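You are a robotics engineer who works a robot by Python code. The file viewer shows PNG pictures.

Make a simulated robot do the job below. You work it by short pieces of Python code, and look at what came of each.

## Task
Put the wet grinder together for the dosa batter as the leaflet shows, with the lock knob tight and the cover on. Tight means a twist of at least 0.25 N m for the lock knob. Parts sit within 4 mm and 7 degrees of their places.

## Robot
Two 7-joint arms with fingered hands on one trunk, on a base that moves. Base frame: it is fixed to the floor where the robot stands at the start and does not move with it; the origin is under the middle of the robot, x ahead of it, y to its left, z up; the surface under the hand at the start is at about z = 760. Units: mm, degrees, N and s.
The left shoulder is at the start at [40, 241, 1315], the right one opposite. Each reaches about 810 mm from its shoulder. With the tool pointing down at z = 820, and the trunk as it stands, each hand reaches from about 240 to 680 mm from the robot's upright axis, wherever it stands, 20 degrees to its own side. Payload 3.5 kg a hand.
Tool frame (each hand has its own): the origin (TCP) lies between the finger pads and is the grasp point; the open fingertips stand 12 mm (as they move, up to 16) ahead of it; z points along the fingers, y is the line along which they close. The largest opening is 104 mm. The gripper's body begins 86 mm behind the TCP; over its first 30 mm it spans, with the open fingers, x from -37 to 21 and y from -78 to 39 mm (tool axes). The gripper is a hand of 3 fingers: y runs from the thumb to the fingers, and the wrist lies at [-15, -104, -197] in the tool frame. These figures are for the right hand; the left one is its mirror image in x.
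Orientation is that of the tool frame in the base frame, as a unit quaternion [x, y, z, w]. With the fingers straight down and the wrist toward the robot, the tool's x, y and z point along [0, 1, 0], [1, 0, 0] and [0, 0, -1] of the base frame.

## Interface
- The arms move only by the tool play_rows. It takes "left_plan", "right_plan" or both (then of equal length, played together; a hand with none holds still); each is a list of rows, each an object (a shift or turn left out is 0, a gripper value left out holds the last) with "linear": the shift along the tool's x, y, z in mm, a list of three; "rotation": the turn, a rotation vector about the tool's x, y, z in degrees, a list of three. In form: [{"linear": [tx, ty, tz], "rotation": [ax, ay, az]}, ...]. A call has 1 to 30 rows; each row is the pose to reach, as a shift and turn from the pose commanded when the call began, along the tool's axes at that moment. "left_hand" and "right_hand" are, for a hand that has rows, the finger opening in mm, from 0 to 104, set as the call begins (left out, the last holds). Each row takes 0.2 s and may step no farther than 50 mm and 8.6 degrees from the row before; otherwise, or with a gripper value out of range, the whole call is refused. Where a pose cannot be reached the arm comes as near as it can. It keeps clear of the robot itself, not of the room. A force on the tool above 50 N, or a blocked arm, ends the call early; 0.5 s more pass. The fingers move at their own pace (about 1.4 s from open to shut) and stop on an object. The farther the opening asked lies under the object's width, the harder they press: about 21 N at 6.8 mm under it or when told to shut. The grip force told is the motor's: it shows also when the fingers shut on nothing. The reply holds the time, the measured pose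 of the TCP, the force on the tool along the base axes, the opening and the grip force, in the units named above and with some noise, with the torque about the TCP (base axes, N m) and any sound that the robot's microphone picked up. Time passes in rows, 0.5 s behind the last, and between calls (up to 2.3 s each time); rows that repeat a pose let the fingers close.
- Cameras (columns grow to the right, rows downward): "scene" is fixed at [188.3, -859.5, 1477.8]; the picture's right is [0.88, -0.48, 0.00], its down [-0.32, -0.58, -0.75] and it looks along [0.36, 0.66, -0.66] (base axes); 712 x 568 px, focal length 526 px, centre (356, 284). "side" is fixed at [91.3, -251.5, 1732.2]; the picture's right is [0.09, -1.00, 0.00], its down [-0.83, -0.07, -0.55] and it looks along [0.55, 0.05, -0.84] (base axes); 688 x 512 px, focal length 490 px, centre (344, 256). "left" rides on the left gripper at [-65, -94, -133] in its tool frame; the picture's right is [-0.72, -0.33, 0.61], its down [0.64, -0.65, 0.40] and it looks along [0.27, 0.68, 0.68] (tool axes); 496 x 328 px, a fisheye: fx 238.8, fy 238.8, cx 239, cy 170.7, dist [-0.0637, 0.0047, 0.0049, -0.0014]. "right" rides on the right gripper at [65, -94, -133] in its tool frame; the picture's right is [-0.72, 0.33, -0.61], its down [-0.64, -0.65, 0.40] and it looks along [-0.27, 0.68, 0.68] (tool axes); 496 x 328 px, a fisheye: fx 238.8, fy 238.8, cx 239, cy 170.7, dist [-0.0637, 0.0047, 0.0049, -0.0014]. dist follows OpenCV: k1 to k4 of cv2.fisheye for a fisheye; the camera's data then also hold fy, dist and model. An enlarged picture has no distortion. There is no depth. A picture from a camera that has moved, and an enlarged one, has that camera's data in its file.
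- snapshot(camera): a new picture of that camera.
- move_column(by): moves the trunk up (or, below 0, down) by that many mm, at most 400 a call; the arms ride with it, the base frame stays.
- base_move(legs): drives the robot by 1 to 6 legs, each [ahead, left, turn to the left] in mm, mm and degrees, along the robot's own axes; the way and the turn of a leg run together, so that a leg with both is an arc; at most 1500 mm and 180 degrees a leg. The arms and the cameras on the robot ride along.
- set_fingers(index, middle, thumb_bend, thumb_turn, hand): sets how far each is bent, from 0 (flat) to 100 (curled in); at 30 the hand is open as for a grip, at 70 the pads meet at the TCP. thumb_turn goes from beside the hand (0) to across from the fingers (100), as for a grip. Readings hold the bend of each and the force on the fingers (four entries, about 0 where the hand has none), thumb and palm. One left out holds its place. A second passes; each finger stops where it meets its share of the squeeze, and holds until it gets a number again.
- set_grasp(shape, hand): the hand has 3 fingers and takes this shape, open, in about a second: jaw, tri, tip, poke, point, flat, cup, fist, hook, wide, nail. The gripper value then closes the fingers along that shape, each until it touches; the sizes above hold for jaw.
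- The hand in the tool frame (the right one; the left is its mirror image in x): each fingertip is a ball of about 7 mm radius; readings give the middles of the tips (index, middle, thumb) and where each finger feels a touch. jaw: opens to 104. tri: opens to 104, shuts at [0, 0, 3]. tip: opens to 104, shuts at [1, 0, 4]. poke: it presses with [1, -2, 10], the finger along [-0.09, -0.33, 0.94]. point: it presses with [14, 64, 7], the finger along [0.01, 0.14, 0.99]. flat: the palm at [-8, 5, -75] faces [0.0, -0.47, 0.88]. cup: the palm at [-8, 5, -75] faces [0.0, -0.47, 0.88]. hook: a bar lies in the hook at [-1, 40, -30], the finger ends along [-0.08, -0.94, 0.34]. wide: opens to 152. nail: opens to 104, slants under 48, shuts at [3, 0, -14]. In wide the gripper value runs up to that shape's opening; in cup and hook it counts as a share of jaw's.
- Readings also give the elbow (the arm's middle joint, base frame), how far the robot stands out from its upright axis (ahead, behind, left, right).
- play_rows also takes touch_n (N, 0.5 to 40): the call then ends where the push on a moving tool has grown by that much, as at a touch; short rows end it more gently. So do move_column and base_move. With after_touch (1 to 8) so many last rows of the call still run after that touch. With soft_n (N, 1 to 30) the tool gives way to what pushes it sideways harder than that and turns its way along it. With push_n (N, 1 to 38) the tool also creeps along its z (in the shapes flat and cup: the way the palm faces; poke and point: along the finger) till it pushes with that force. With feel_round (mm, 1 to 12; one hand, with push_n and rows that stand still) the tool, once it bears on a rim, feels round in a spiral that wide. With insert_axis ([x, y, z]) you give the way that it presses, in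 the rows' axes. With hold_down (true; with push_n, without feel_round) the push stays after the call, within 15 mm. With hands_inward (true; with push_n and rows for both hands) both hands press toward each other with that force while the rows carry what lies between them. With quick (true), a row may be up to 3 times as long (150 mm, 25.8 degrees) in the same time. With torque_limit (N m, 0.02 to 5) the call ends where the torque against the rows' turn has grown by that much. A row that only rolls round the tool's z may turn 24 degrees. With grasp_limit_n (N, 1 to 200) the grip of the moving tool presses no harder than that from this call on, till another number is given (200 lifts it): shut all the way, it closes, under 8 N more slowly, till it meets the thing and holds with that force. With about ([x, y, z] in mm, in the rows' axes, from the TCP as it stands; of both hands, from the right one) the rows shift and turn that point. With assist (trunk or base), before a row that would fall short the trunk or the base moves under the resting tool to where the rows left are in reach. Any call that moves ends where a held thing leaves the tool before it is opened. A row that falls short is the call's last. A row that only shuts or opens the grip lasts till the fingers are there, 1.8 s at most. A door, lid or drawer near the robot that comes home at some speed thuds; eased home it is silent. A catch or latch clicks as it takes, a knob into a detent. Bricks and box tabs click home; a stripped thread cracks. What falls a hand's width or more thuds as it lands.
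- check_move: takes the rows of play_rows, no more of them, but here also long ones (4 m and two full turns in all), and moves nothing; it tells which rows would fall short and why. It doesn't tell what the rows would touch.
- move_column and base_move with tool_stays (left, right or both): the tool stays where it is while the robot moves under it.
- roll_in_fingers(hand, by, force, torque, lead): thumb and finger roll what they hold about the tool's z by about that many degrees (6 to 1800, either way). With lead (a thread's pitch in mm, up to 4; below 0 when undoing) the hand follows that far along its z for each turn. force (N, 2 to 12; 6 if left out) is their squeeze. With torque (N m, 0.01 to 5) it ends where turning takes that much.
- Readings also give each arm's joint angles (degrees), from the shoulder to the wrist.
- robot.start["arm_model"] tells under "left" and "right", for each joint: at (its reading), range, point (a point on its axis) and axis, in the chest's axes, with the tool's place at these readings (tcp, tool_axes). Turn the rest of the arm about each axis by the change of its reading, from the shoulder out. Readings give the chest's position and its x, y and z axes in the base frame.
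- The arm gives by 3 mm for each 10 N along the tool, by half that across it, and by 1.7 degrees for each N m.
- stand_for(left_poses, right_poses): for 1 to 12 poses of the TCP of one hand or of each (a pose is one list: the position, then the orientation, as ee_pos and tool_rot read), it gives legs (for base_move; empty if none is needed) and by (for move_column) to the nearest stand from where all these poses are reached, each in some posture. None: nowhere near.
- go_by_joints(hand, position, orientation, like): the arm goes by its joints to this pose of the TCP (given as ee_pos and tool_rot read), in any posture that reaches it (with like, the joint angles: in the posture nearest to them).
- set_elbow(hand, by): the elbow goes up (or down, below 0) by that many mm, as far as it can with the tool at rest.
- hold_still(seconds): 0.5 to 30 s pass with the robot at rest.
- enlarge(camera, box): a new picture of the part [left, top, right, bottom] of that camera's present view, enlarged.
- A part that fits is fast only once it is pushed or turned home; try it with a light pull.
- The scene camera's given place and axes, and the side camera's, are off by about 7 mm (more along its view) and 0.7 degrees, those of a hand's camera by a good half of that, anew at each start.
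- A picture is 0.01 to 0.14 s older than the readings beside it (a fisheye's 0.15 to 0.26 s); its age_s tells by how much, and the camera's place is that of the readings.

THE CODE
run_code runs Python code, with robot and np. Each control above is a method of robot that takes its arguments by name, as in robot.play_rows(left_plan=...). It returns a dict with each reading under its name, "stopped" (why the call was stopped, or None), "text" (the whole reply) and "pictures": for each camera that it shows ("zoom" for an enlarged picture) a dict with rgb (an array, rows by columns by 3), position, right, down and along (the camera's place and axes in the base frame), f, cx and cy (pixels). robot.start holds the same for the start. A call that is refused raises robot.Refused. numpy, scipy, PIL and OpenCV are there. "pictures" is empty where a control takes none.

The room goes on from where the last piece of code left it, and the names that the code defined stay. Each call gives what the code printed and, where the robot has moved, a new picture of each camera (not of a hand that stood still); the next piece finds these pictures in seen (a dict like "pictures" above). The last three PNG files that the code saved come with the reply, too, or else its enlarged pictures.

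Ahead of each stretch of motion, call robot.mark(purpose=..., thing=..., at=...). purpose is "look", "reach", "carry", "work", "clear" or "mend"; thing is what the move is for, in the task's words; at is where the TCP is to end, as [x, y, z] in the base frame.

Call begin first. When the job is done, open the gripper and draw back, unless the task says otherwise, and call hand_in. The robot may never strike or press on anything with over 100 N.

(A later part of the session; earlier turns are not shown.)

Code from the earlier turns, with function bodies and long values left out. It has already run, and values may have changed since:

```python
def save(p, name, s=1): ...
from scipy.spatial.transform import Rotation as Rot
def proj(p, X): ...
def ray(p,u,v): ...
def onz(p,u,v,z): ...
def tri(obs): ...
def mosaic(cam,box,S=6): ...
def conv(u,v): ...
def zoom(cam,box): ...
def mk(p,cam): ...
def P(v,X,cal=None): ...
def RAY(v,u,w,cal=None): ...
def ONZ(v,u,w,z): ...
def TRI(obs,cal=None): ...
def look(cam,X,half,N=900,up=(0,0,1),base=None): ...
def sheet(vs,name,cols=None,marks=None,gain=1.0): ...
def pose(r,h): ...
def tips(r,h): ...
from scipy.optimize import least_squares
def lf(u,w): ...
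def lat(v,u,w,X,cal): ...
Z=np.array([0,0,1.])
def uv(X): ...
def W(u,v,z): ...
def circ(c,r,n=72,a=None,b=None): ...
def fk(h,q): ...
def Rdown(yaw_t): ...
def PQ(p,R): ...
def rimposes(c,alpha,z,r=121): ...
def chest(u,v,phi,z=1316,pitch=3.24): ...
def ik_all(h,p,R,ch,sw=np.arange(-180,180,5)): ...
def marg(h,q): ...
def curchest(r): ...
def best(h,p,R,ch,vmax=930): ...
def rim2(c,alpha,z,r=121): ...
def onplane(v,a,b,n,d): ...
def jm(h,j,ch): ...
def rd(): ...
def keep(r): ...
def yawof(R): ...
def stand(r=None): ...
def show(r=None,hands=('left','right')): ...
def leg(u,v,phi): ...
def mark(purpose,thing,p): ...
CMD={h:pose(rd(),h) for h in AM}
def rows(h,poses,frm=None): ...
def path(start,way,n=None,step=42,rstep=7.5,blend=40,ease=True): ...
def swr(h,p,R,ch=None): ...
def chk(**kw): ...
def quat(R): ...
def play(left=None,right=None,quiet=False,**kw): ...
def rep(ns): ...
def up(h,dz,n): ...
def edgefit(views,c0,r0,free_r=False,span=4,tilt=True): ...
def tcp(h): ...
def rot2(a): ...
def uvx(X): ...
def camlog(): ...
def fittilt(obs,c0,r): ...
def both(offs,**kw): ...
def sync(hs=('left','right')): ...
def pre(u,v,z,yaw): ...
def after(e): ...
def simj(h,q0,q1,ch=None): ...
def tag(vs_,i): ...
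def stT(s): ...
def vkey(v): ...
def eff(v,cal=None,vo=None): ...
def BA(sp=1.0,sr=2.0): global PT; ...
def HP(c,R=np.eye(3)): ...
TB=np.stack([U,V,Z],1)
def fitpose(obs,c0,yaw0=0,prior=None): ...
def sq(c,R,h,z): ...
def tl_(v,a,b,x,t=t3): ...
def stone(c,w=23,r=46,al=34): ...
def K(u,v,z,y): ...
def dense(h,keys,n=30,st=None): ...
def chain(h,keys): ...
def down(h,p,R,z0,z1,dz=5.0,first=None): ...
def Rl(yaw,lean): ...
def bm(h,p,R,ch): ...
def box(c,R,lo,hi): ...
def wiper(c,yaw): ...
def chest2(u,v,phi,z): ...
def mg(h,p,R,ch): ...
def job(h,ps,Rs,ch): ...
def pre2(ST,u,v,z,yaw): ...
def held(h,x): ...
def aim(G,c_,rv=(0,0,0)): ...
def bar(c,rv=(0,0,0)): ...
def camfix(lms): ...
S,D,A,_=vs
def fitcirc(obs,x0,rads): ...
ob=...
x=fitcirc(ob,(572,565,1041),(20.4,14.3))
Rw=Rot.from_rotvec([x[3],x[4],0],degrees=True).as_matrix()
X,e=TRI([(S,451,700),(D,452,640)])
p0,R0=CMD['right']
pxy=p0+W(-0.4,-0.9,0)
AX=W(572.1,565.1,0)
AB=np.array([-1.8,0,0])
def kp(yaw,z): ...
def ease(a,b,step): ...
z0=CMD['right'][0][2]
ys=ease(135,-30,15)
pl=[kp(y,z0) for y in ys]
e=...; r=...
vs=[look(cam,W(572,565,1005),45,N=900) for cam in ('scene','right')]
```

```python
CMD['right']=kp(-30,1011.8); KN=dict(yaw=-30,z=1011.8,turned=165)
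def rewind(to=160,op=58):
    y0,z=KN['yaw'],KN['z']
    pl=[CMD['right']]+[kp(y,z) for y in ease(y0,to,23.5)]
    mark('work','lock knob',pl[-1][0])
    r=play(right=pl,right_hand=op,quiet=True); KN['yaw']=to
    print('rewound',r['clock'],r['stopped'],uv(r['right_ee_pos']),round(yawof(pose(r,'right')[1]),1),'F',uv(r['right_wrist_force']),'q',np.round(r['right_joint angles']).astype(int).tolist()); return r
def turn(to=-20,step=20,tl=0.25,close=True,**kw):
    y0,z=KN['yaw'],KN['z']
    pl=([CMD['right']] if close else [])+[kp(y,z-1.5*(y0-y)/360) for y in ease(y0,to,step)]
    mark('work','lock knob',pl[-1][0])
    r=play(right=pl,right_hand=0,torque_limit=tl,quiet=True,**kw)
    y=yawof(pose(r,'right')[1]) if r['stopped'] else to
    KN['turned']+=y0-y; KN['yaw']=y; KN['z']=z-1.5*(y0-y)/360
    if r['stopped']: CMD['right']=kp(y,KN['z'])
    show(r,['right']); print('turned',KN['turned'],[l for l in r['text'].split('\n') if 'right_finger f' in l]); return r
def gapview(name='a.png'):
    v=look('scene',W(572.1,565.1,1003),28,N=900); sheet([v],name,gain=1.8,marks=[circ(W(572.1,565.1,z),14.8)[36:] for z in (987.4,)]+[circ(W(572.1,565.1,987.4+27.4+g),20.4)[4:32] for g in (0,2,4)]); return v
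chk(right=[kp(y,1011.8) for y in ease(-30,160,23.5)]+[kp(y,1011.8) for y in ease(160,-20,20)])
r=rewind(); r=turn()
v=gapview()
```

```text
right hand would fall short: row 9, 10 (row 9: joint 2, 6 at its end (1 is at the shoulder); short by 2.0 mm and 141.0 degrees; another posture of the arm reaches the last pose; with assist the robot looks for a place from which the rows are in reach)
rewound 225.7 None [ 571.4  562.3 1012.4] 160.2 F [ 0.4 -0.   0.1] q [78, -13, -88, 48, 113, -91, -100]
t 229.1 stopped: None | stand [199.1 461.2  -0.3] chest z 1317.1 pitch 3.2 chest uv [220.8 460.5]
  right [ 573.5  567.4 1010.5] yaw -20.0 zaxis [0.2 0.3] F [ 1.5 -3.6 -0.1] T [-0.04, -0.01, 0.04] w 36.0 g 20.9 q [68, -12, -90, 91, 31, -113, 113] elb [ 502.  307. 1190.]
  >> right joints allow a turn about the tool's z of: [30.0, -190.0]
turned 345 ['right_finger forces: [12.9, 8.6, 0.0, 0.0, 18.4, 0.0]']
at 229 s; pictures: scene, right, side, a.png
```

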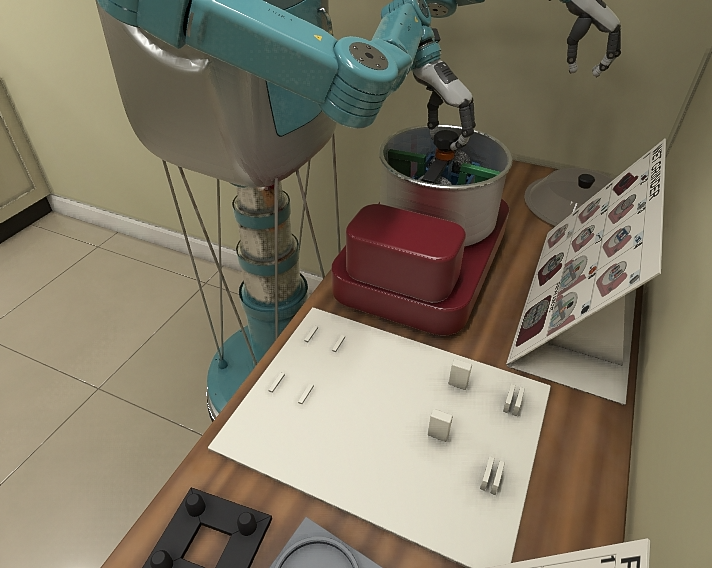

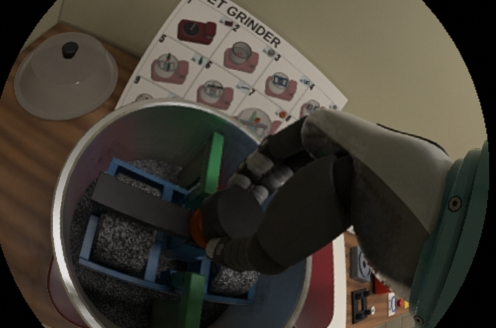

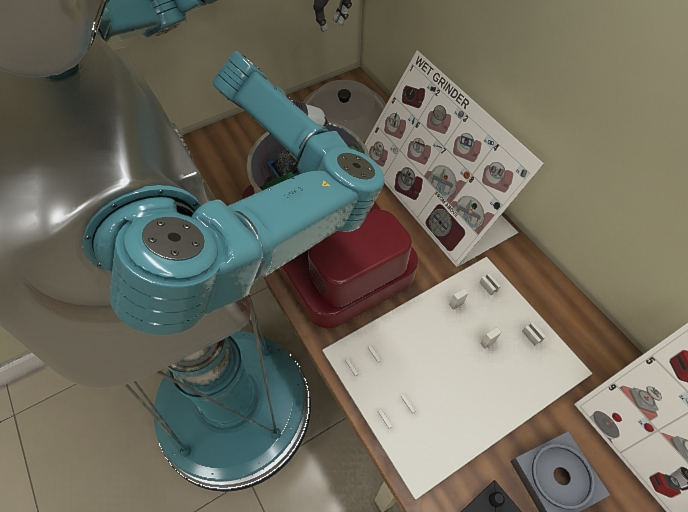

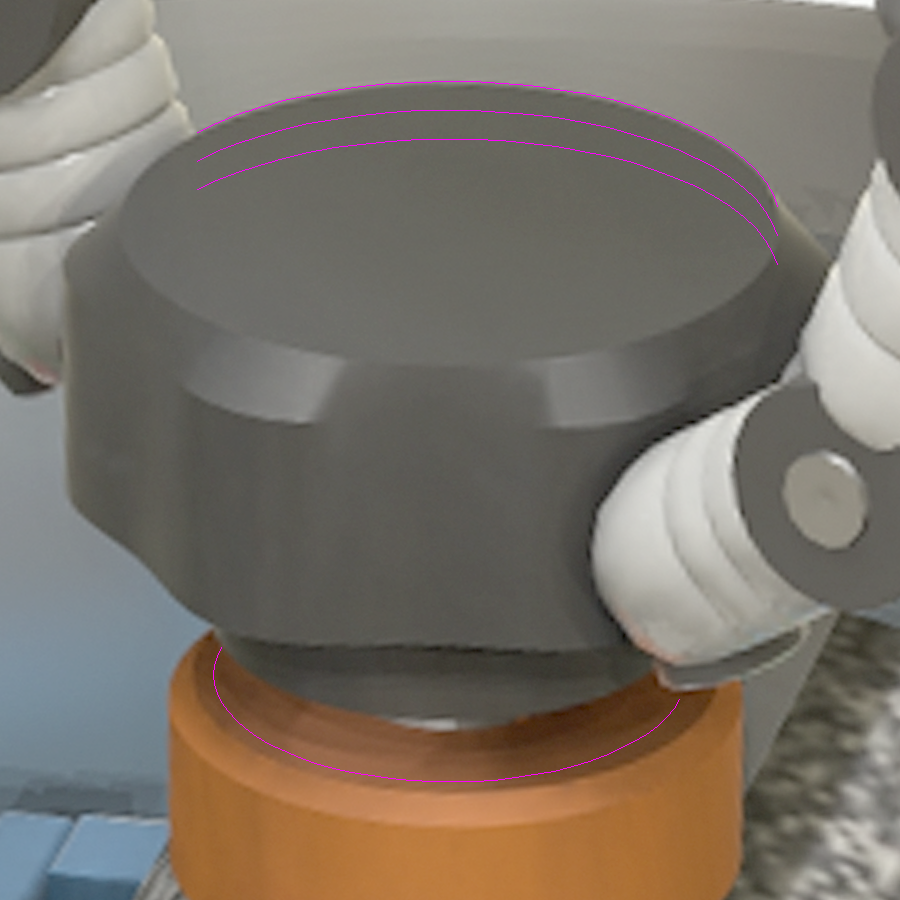

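```python
gv=[]
for i in range(4):
    r=rewind(159)
    if r['stopped']: break
    r=turn(-20)
    gv.append(look('scene',W(572.1,565.1,1003),28,N=800))
    if r['stopped']: break
sheet(gv,'a.png',cols=2,gain=1.8,marks=[circ(W(572.1,565.1,987.4),14.8)[36:]]+[circ(W(572.1,565.1,987.4+27.4+g),20.4)[4:32] for g in (0,2,4)])
```

```text
rewound 232.8 None [ 569.5  562.3 1009.7] 158.9 F [ 0.2  1.  -0.4] q [78, -12, -87, 50, 111, -90, -99]
t 236.1 stopped: None | stand [199.1 461.2  -0.3] chest z 1316.8 pitch 3.2 chest uv [221.  460.6]
  right [ 574.2  566.3 1010. ] yaw -19.8 zaxis [0. 0.] F [-0.3 -0.7  1. ] T [-0.01, -0.02, 0.03] w 35.4 g 21.0 q [67, -12, -90, 91, 30, -113, 112] elb [ 497.  312. 1191.]
  >> right joints allow a turn about the tool's z of: [30.0, -190.0]
turned 524 ['right_finger forces: [12.4, 7.7, 0.0, 0.0, 18.8, 0.1]']
rewound 239.9 None [ 571.3  562.7 1011.1] 158.9 F [-0.2  1.  -0.4] q [78, -12, -88, 49, 112, -90, -99]
t 243.2 stopped: None | stand [199.1 461.2  -0.3] chest z 1317.0 pitch 3.2 chest uv [221.2 460.5]
  right [ 574.4  567.4 1008.3] yaw -20.1 zaxis [0.2 0.4] F [ 2.3 -0.7  3.4] T [0.01, -0.03, 0.04] w 35.1 g 21.0 q [68, -12, -90, 91, 31, -113, 113] elb [ 499.  309. 1192.]
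  >> right joints allow a turn about the tool's z of: [30.0, -190.0]
turned 703 ['right_finger forces: [12.4, 8.5, 0.0, 0.0, 18.6, 0.0]']
rewound 246.9 None [ 570.8  564.1 1008.5] 159.2 F [-0.3  0.3 -0.8] q [77, -12, -87, 49, 112, -90, -100]
t 250.2 stopped: None | stand [199.1 461.2  -0.3] chest z 1316.1 pitch 3.3 chest uv [222.1 459.9]
  right [ 573.5  567.2 1008.3] yaw -20.4 zaxis [-0.1  0.1] F [ 2.9  4.2 -0.6] T [0.05, 0.03, 0.03] w 34.4 g 21.3 q [67, -12, -89, 91, 30, -114, 113] elb [ 499.  310. 1190.]
  >> right joints allow a turn about the tool's z of: [30.0, -190.0]
turned 882 ['right_finger forces: [13.6, 8.0, 0.0, 0.0, 19.7, 0.1]']
rewound 254.7 None [ 570.4  562.9 1009.1] 159.2 F [-0.8 -0.2 -0.1] q [78, -12, -88, 50, 112, -90, -100]
t 258.5 stopped: None | stand [199.1 461.2  -0.3] chest z 1315.3 pitch 3.3 chest uv [221.6 459.4]
  right [ 574.3  567.2 1008.8] yaw -20.3 zaxis [0.2 0.1] F [1.3 3.6 1.7] T [0.02, 0.04, 0.07] w 35.4 g 20.7 q [68, -12, -90, 91, 31, -113, 114] elb [ 499.  307. 1191.]
  >> right joints allow a turn about the tool's z of: [30.0, -190.0]
turned 1061 ['right_finger forces: [13.6, 7.3, 0.0, 0.0, 20.1, 0.0]']
at 258 s; pictures: scene, side, a.png
```

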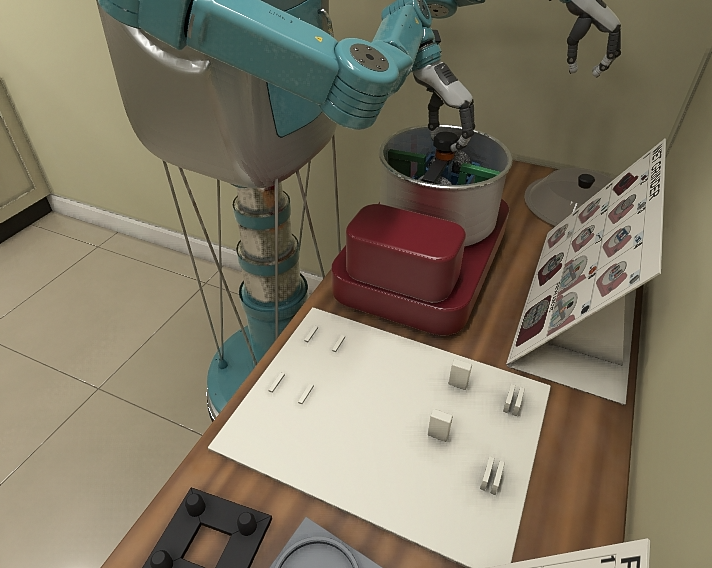

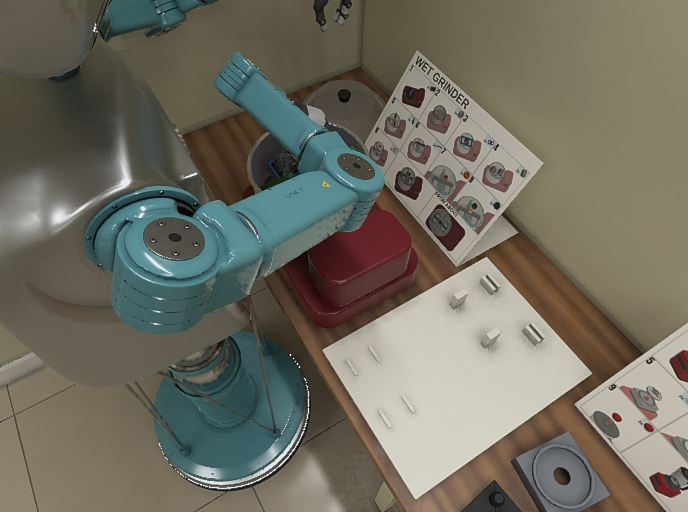

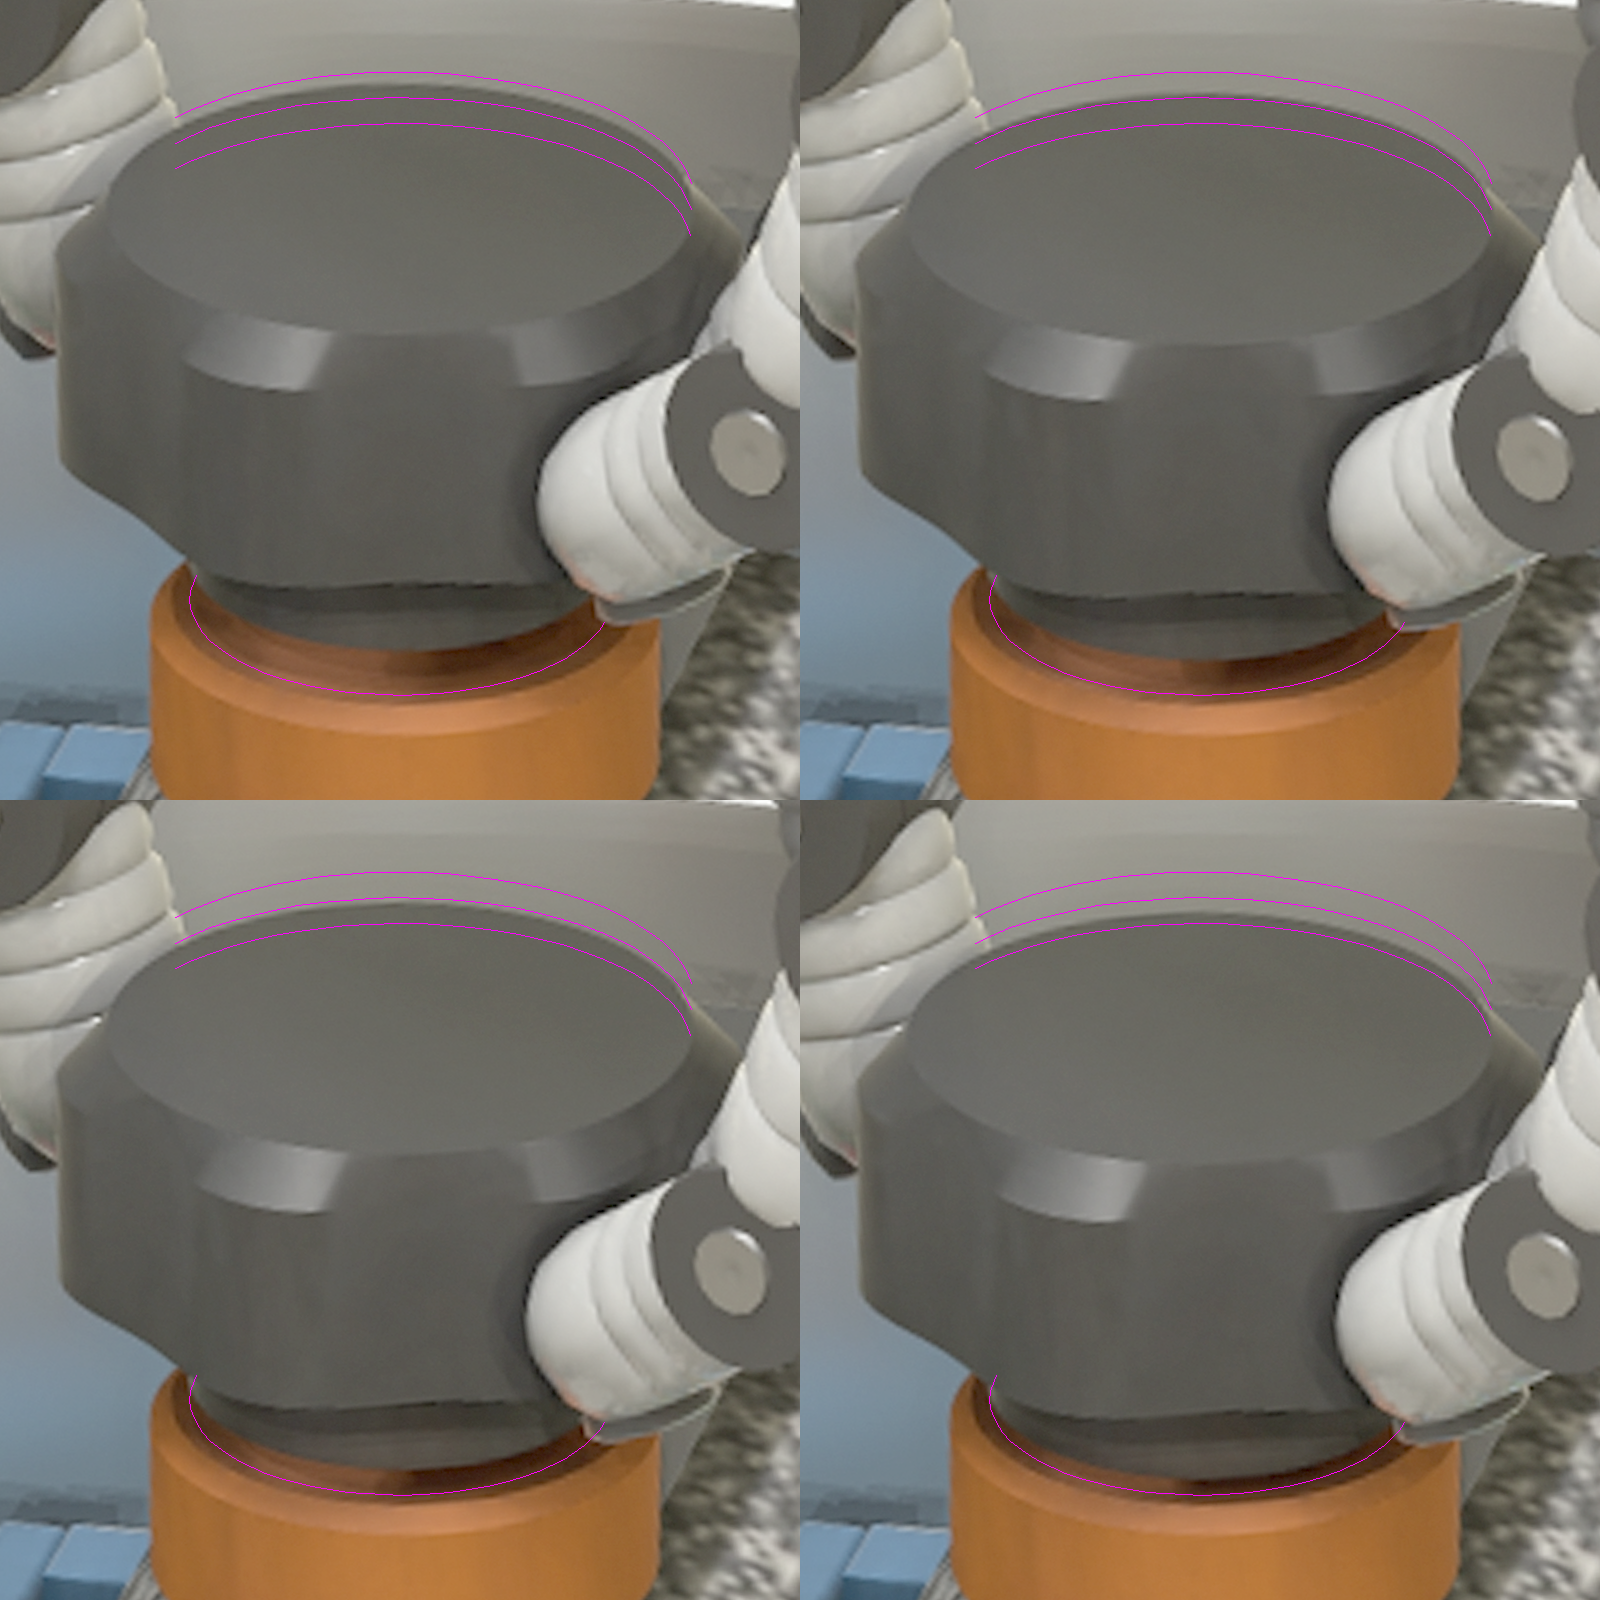

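```python
r=rewind(159)
r=turn(-20,step=9,tl=0.3)
v=gapview()
```

```text
rewound 262.5 None [ 570.7  564.  1009.3] 159.0 F [-0.2 -0.1 -0.2] q [78, -12, -89, 49, 113, -90, -100]
t 268.4 stopped: None | stand [199.1 461.2  -0.3] chest z 1316.0 pitch 3.3 chest uv [221.4 460.7]
  right [ 573.8  565.7 1007.3] yaw -20.0 zaxis [0.2 0.1] F [ 1.1 -0.1  0.5] T [-0.03, -0.04, 0.0] w 35.4 g 16.0 q [67, -12, -90, 91, 30, -114, 112] elb [ 498.  311. 1184.]
  >> right joints allow a turn about the tool's z of: [30.0, -190.0]
turned 1240 ['right_finger forces: [13.6, 7.1, 0.0, 0.1, 18.4, 0.0]']
at 268 s; pictures: scene, side, a.png
```

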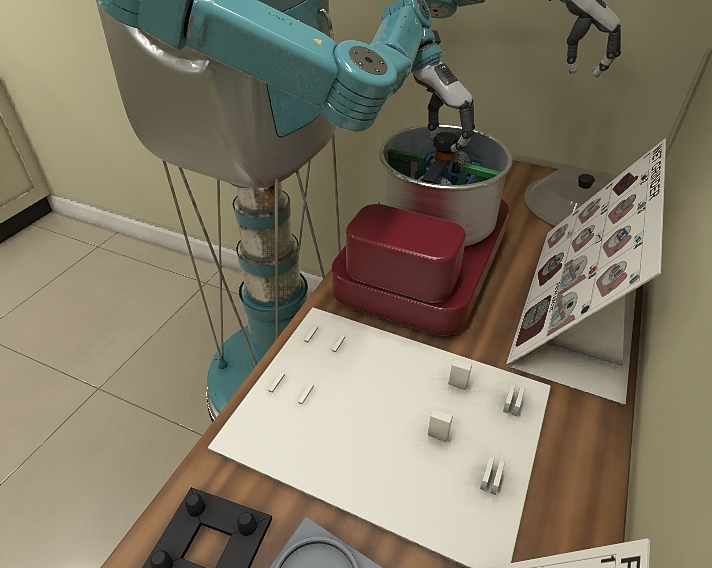

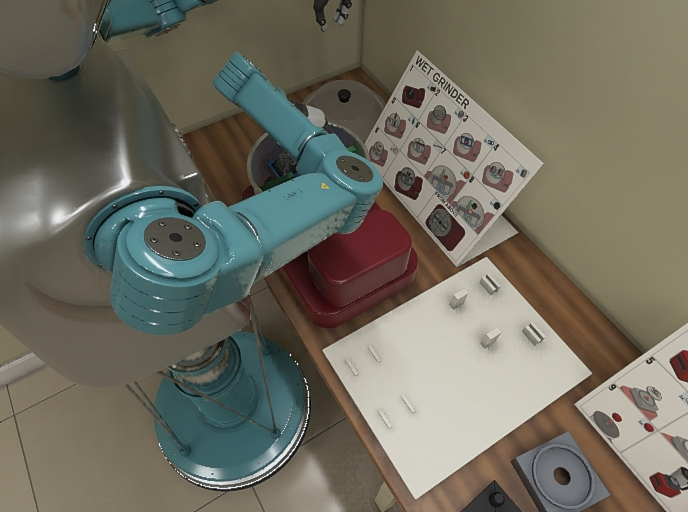

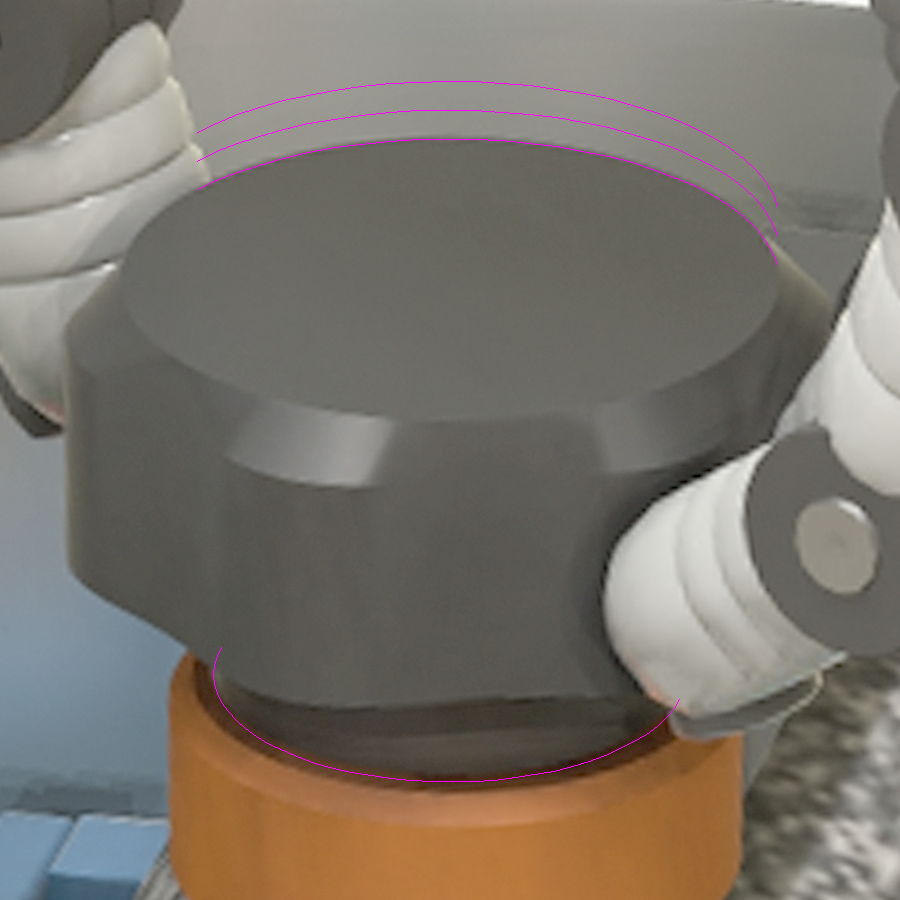

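```python
r=rewind(140)
r=turn(-20,step=6,tl=0.33)
print(r['text'])
v=gapview()
```

```text
rewound 271.9 None [ 571.   565.2 1007.5] 140.1 F [-0.5  0.8 -0.2] q [78, -4, -88, 63, 112, -76, -79]
t 279.2 stopped: None | stand [199.1 461.2  -0.3] chest z 1314.0 pitch 3.3 chest uv [221.6 461.2]
  right [ 574.4  566.5 1006.2] yaw -19.9 zaxis [ 0.1 -0.1] F [-0.1 -0.4  2. ] T [0.02, 0.03, 0.04] w 37.5 g 21.0 q [69, -12, -91, 91, 32, -113, 114] elb [ 504.  311. 1194.]
  >> right joints allow a turn about the tool's z of: [30.0, -190.0]
turned 1400 ['right_finger forces: [12.9, 6.8, 0.1, 0.0, 18.4, 0.1]']
clock: 279.2
left_ee_pos: [1109.3, -139.2, 1094.0]
left_tool_rot: [0.919, 0.393, 0.0, -0.003]
left_wrist_force: [0.0, 0.2, -0.1]
left_wrist_torque: [-0.02, 0.03, -0.03]
left_gripper_width: 27.1
left_grasp_force: 0.1
left_shape: jaw
left_bend: [59.0, 59.0, 59.0, 100.0]
left_finger forces: [0.0, 0.1, 0.0, 0.0, 0.0, 0.0]
left_fingertips: [[-5.7, 20.8, 4.2], [11.5, 21.2, 4.1], [-0.2, -22.1, 2.6]]
left_joint angles: [52.3, 44.1, -31.1, 93.3, 38.9, -85.5, 33.0]
left_elbow: [980.4, 191.9, 1185.1]
right_ee_pos: [797.5, -122.0, 1006.2]
right_tool_rot: [0.989, 0.146, 0.0, 0.001]
right_wrist_force: [-0.4, -0.2, 2.0]
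right_wrist_torque: [0.04, 0.0, 0.04]
right_gripper_width: 37.5
right_grasp_force: 21.0
right_shape: jaw
right_bend: [57.0, 57.0, 55.0, 100.0]
right_finger forces: [12.9, 6.8, 0.1, 0.0, 18.4, 0.1]
right_fingertips: [[6.9, 24.3, 4.0], [-11.6, 24.8, 3.5], [0.0, -28.5, 4.1]]
right_touch: [[6.2, 21.0, 4.2], [-11.6, 20.3, 2.6], [-0.8, -22.9, 3.1]]
right_joint angles: [68.6, -12.2, -91.0, 91.0, 32.3, -112.6, 113.9]
right_elbow: [550.6, -218.7, 1194.0]
right joints allow a turn about the tool's z of: [30.0, -190.0]
trunk travel left (down, up): [-409.0, 345.0]
robot x, y, heading: [488.8, 116.0, -53.6]
stands out: [630.0, 240.0, 516.0, 303.0]
chest position: [502.2, 97.9, 1314.0]
chest axes: [[0.5928, -0.8033, -0.0571], [0.8046, 0.5938, 0.0001], [0.0338, -0.046, 0.9984]]
at 279 s; pictures: scene, side, a.png
```

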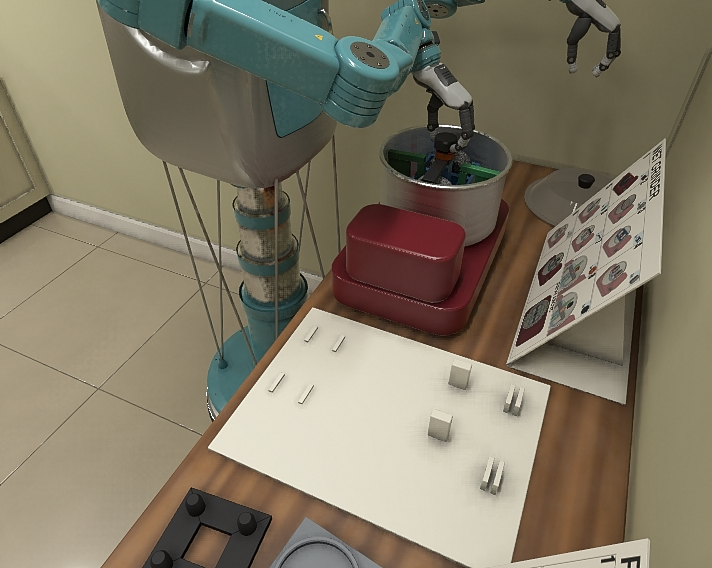

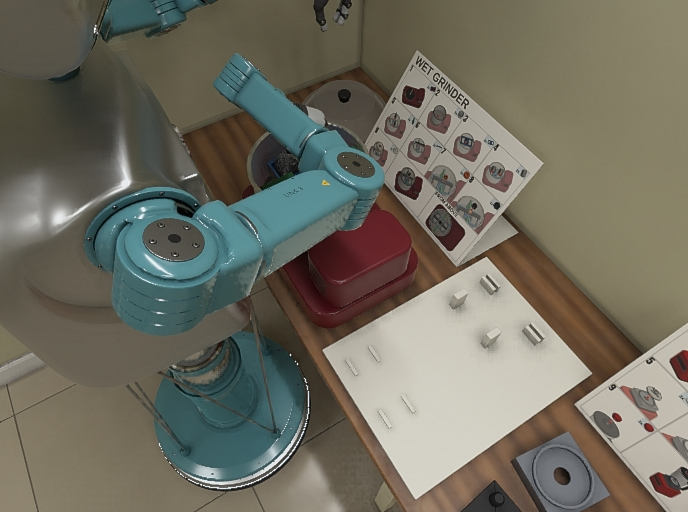

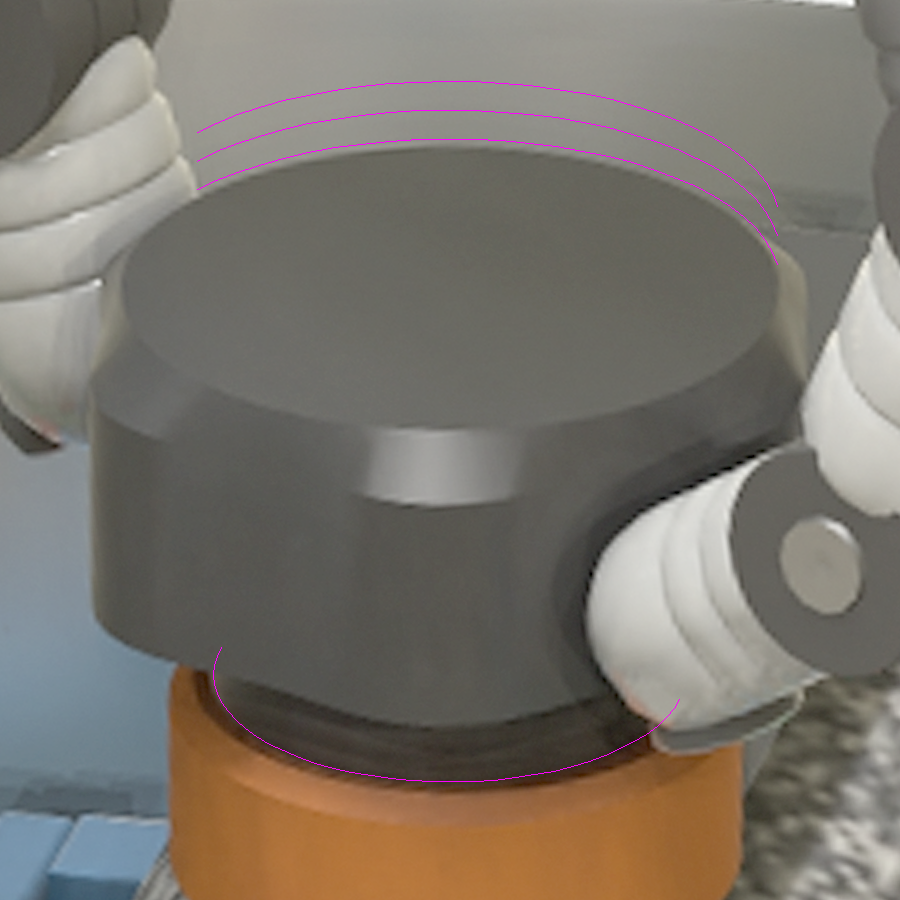

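```python
r=rewind(140)
r=turn(-20,step=6,tl=0.33)
v=gapview()
```

```text
rewound 282.7 None [ 569.9  563.6 1005.3] 140.3 F [0.2 0.1 0.6] q [77, -3, -88, 64, 111, -76, -79]
t 290.6 stopped: stopped in row 23 (right hand): the torque grew by the amount asked; the commanded pose is now the measured one | stand [199.1 461.1  -0.3] chest z 1314.8 pitch 3.3 chest uv [221.7 461. ]
  right [ 571.9  566.1 1005.4] yaw 17.7 zaxis [0.3 0.2] F [-0.3  0.6  0.1] T [0.04, 0.03, 0.25] w 34.8 g 21.1 q [72, 0, -94, 105, 32, -90, 86] elb [ 518.  246. 1202.]
  >> right joints allow a turn about the tool's z of: [70.0, -160.0] | stopped in row 23 (right hand): the torque grew by the amount asked; the commanded pose is now the measured one
turned 1522.288433295861 ['right_finger forces: [14.5, 6.0, 0.0, 0.1, 17.2, 0.1]']
at 291 s; pictures: scene, right, side, a.png
```

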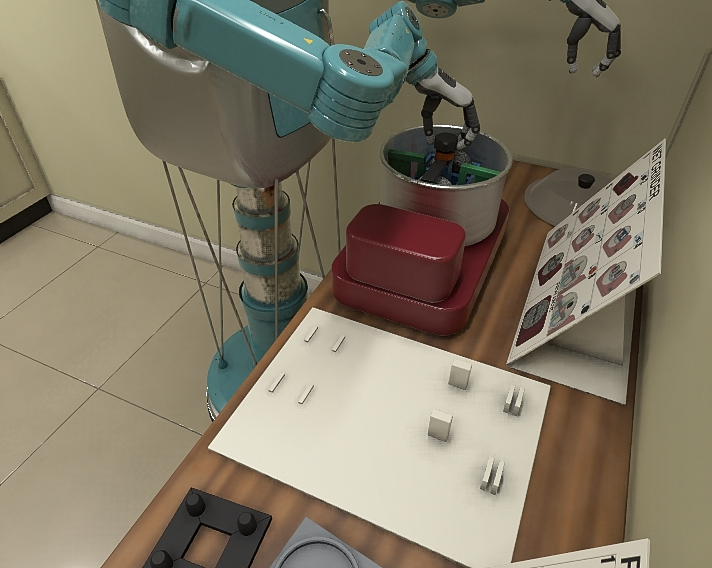

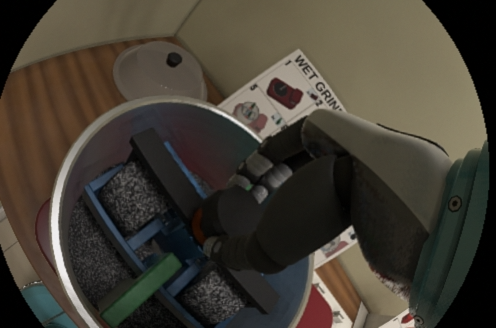

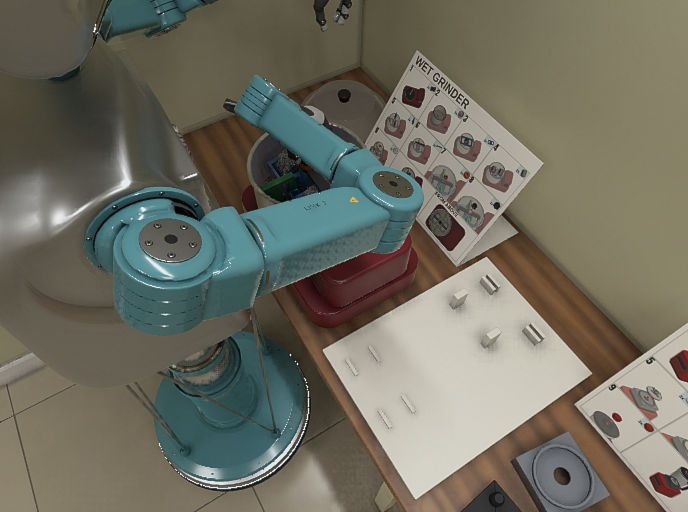

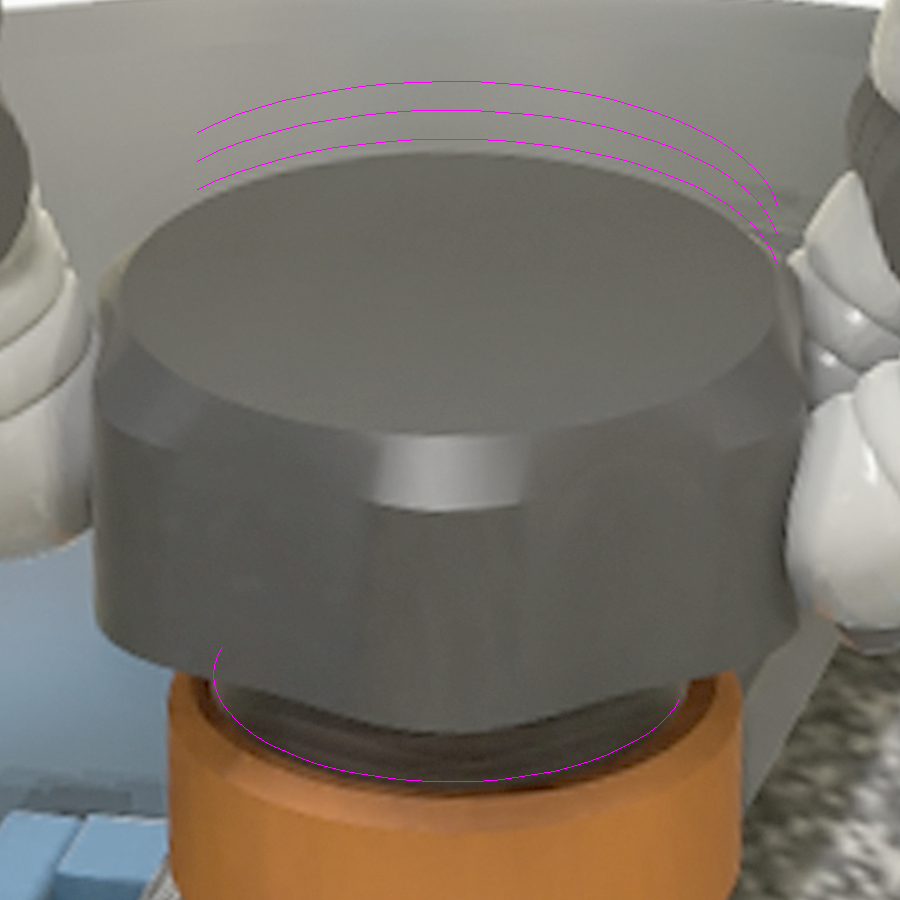

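```python
y0,z=KN['yaw'],KN['z']
pl=[kp(y0-2.5*i,z) for i in range(1,10)]; pl+= [pl[-1]]*2
mark('work','lock knob',pl[-1][0])
r=play(right=pl,torque_limit=0.19)
y=yawof(pose(r,'right')[1]); KN['yaw']=y; KN['turned']+=y0-y
CMD['right']=kp(y if r['stopped'] else y0-22.5,z)
print(KN,[l for l in r['text'].split('\n') if 'right_f' in l or 'touch' in l or 'sound' in l])
v=gapview()
```

```text
t 293.8 stopped: stopped in row 8 (right hand): the torque grew by the amount asked; the commanded pose is now the measured one | stand [199.1 461.2  -0.3] chest z 1314.8 pitch 3.3 chest uv [221.5 461.4]
  right [ 572.8  568.8 1006.4] yaw 2.1 zaxis [0.2 0.4] F [-0.1  1.  -0.3] T [-0.01, -0.0, 0.29] w 34.7 g 21.4 q [69, -5, -92, 101, 29, -101, 97] elb [ 514.  274. 1194.]
  >> right joints allow a turn about the tool's z of: [50.0, -170.0] | stopped in row 8 (right hand): the torque grew by the amount asked; the commanded pose is now the measured one
{'yaw': 2.0901604899182797, 'z': 1006.1446315279342, 'turned': 1537.9098395100816} ['right_finger forces: [13.2, 7.1, 0.0, 0.1, 17.1, 0.0]', 'right_fingertips: [[7.7, 24.1, 4.2], [-11.0, 25.7, 4.1], [-0.7, -27.0, 3.1]]', 'right_touch: [[5.3, 19.7, 3.8], [-10.3, 21.2, 4.6], [-0.9, -22.3, 2.5]]']
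at 294 s; pictures: scene, right, side, a.png
```

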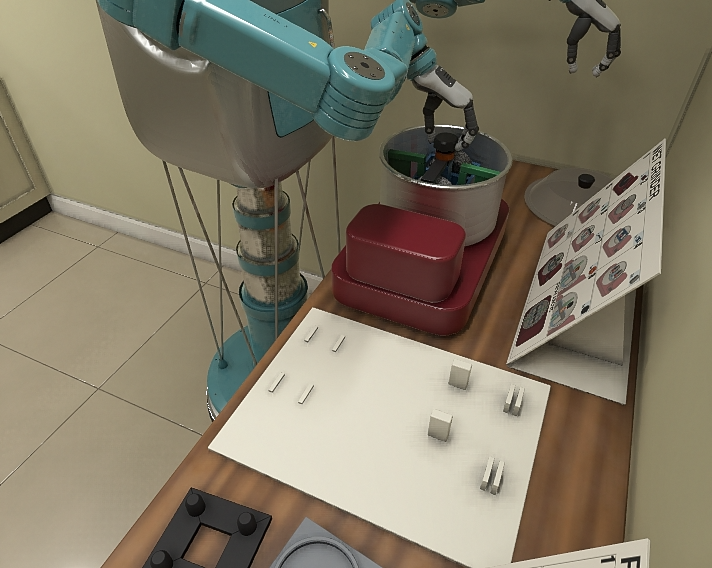

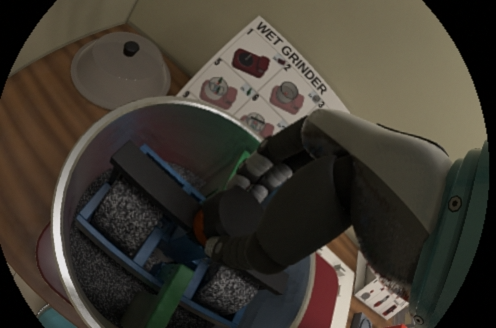

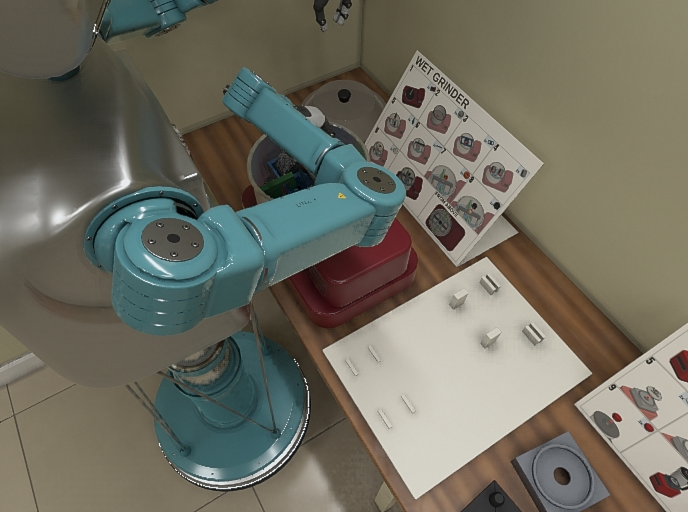

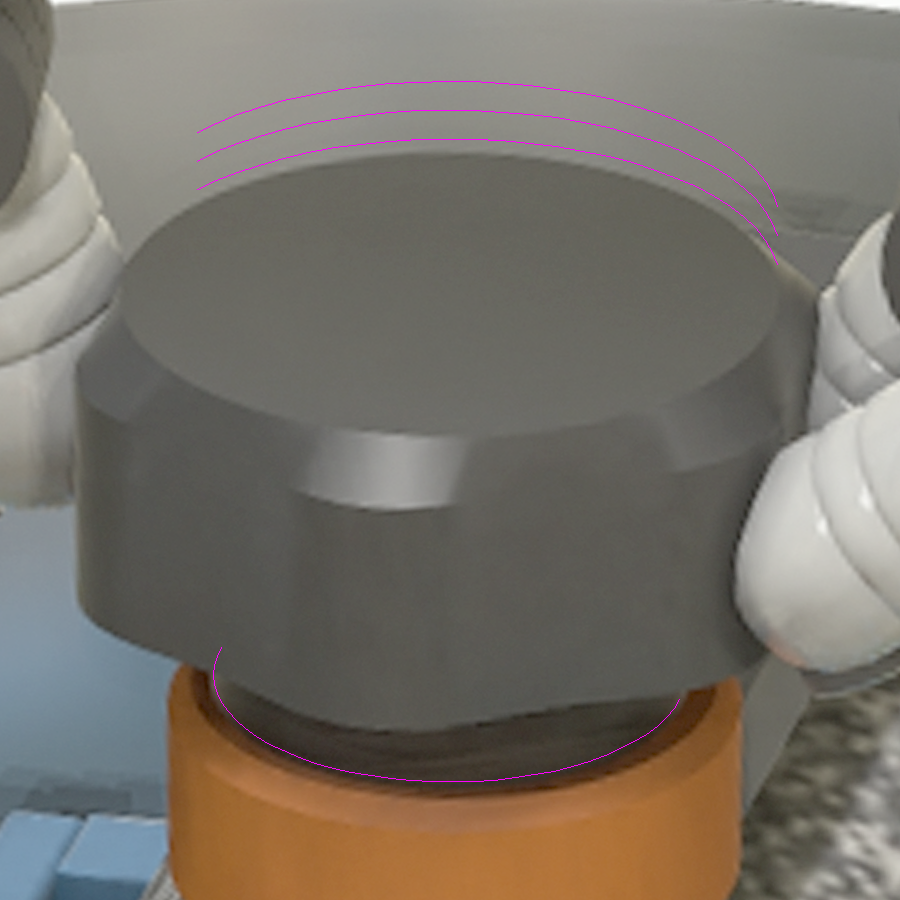

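```python
ck=PT['cknob']
vc=[look(cam,ck-45*Z,150,N=900) for cam in ('scene','side','left')]+[look('right',ck-45*Z,150,N=900)]
sheet(vc,'a.png',cols=2,gain=1.5)
vk=[look(cam,ck-15*Z,35,N=600) for cam in ('scene','side','left')]
sheet(vk,'b.png',gain=1.8,marks=[circ(ck,19),ck])
```

```text
at 294 s; pictures: a.png, b.png
```

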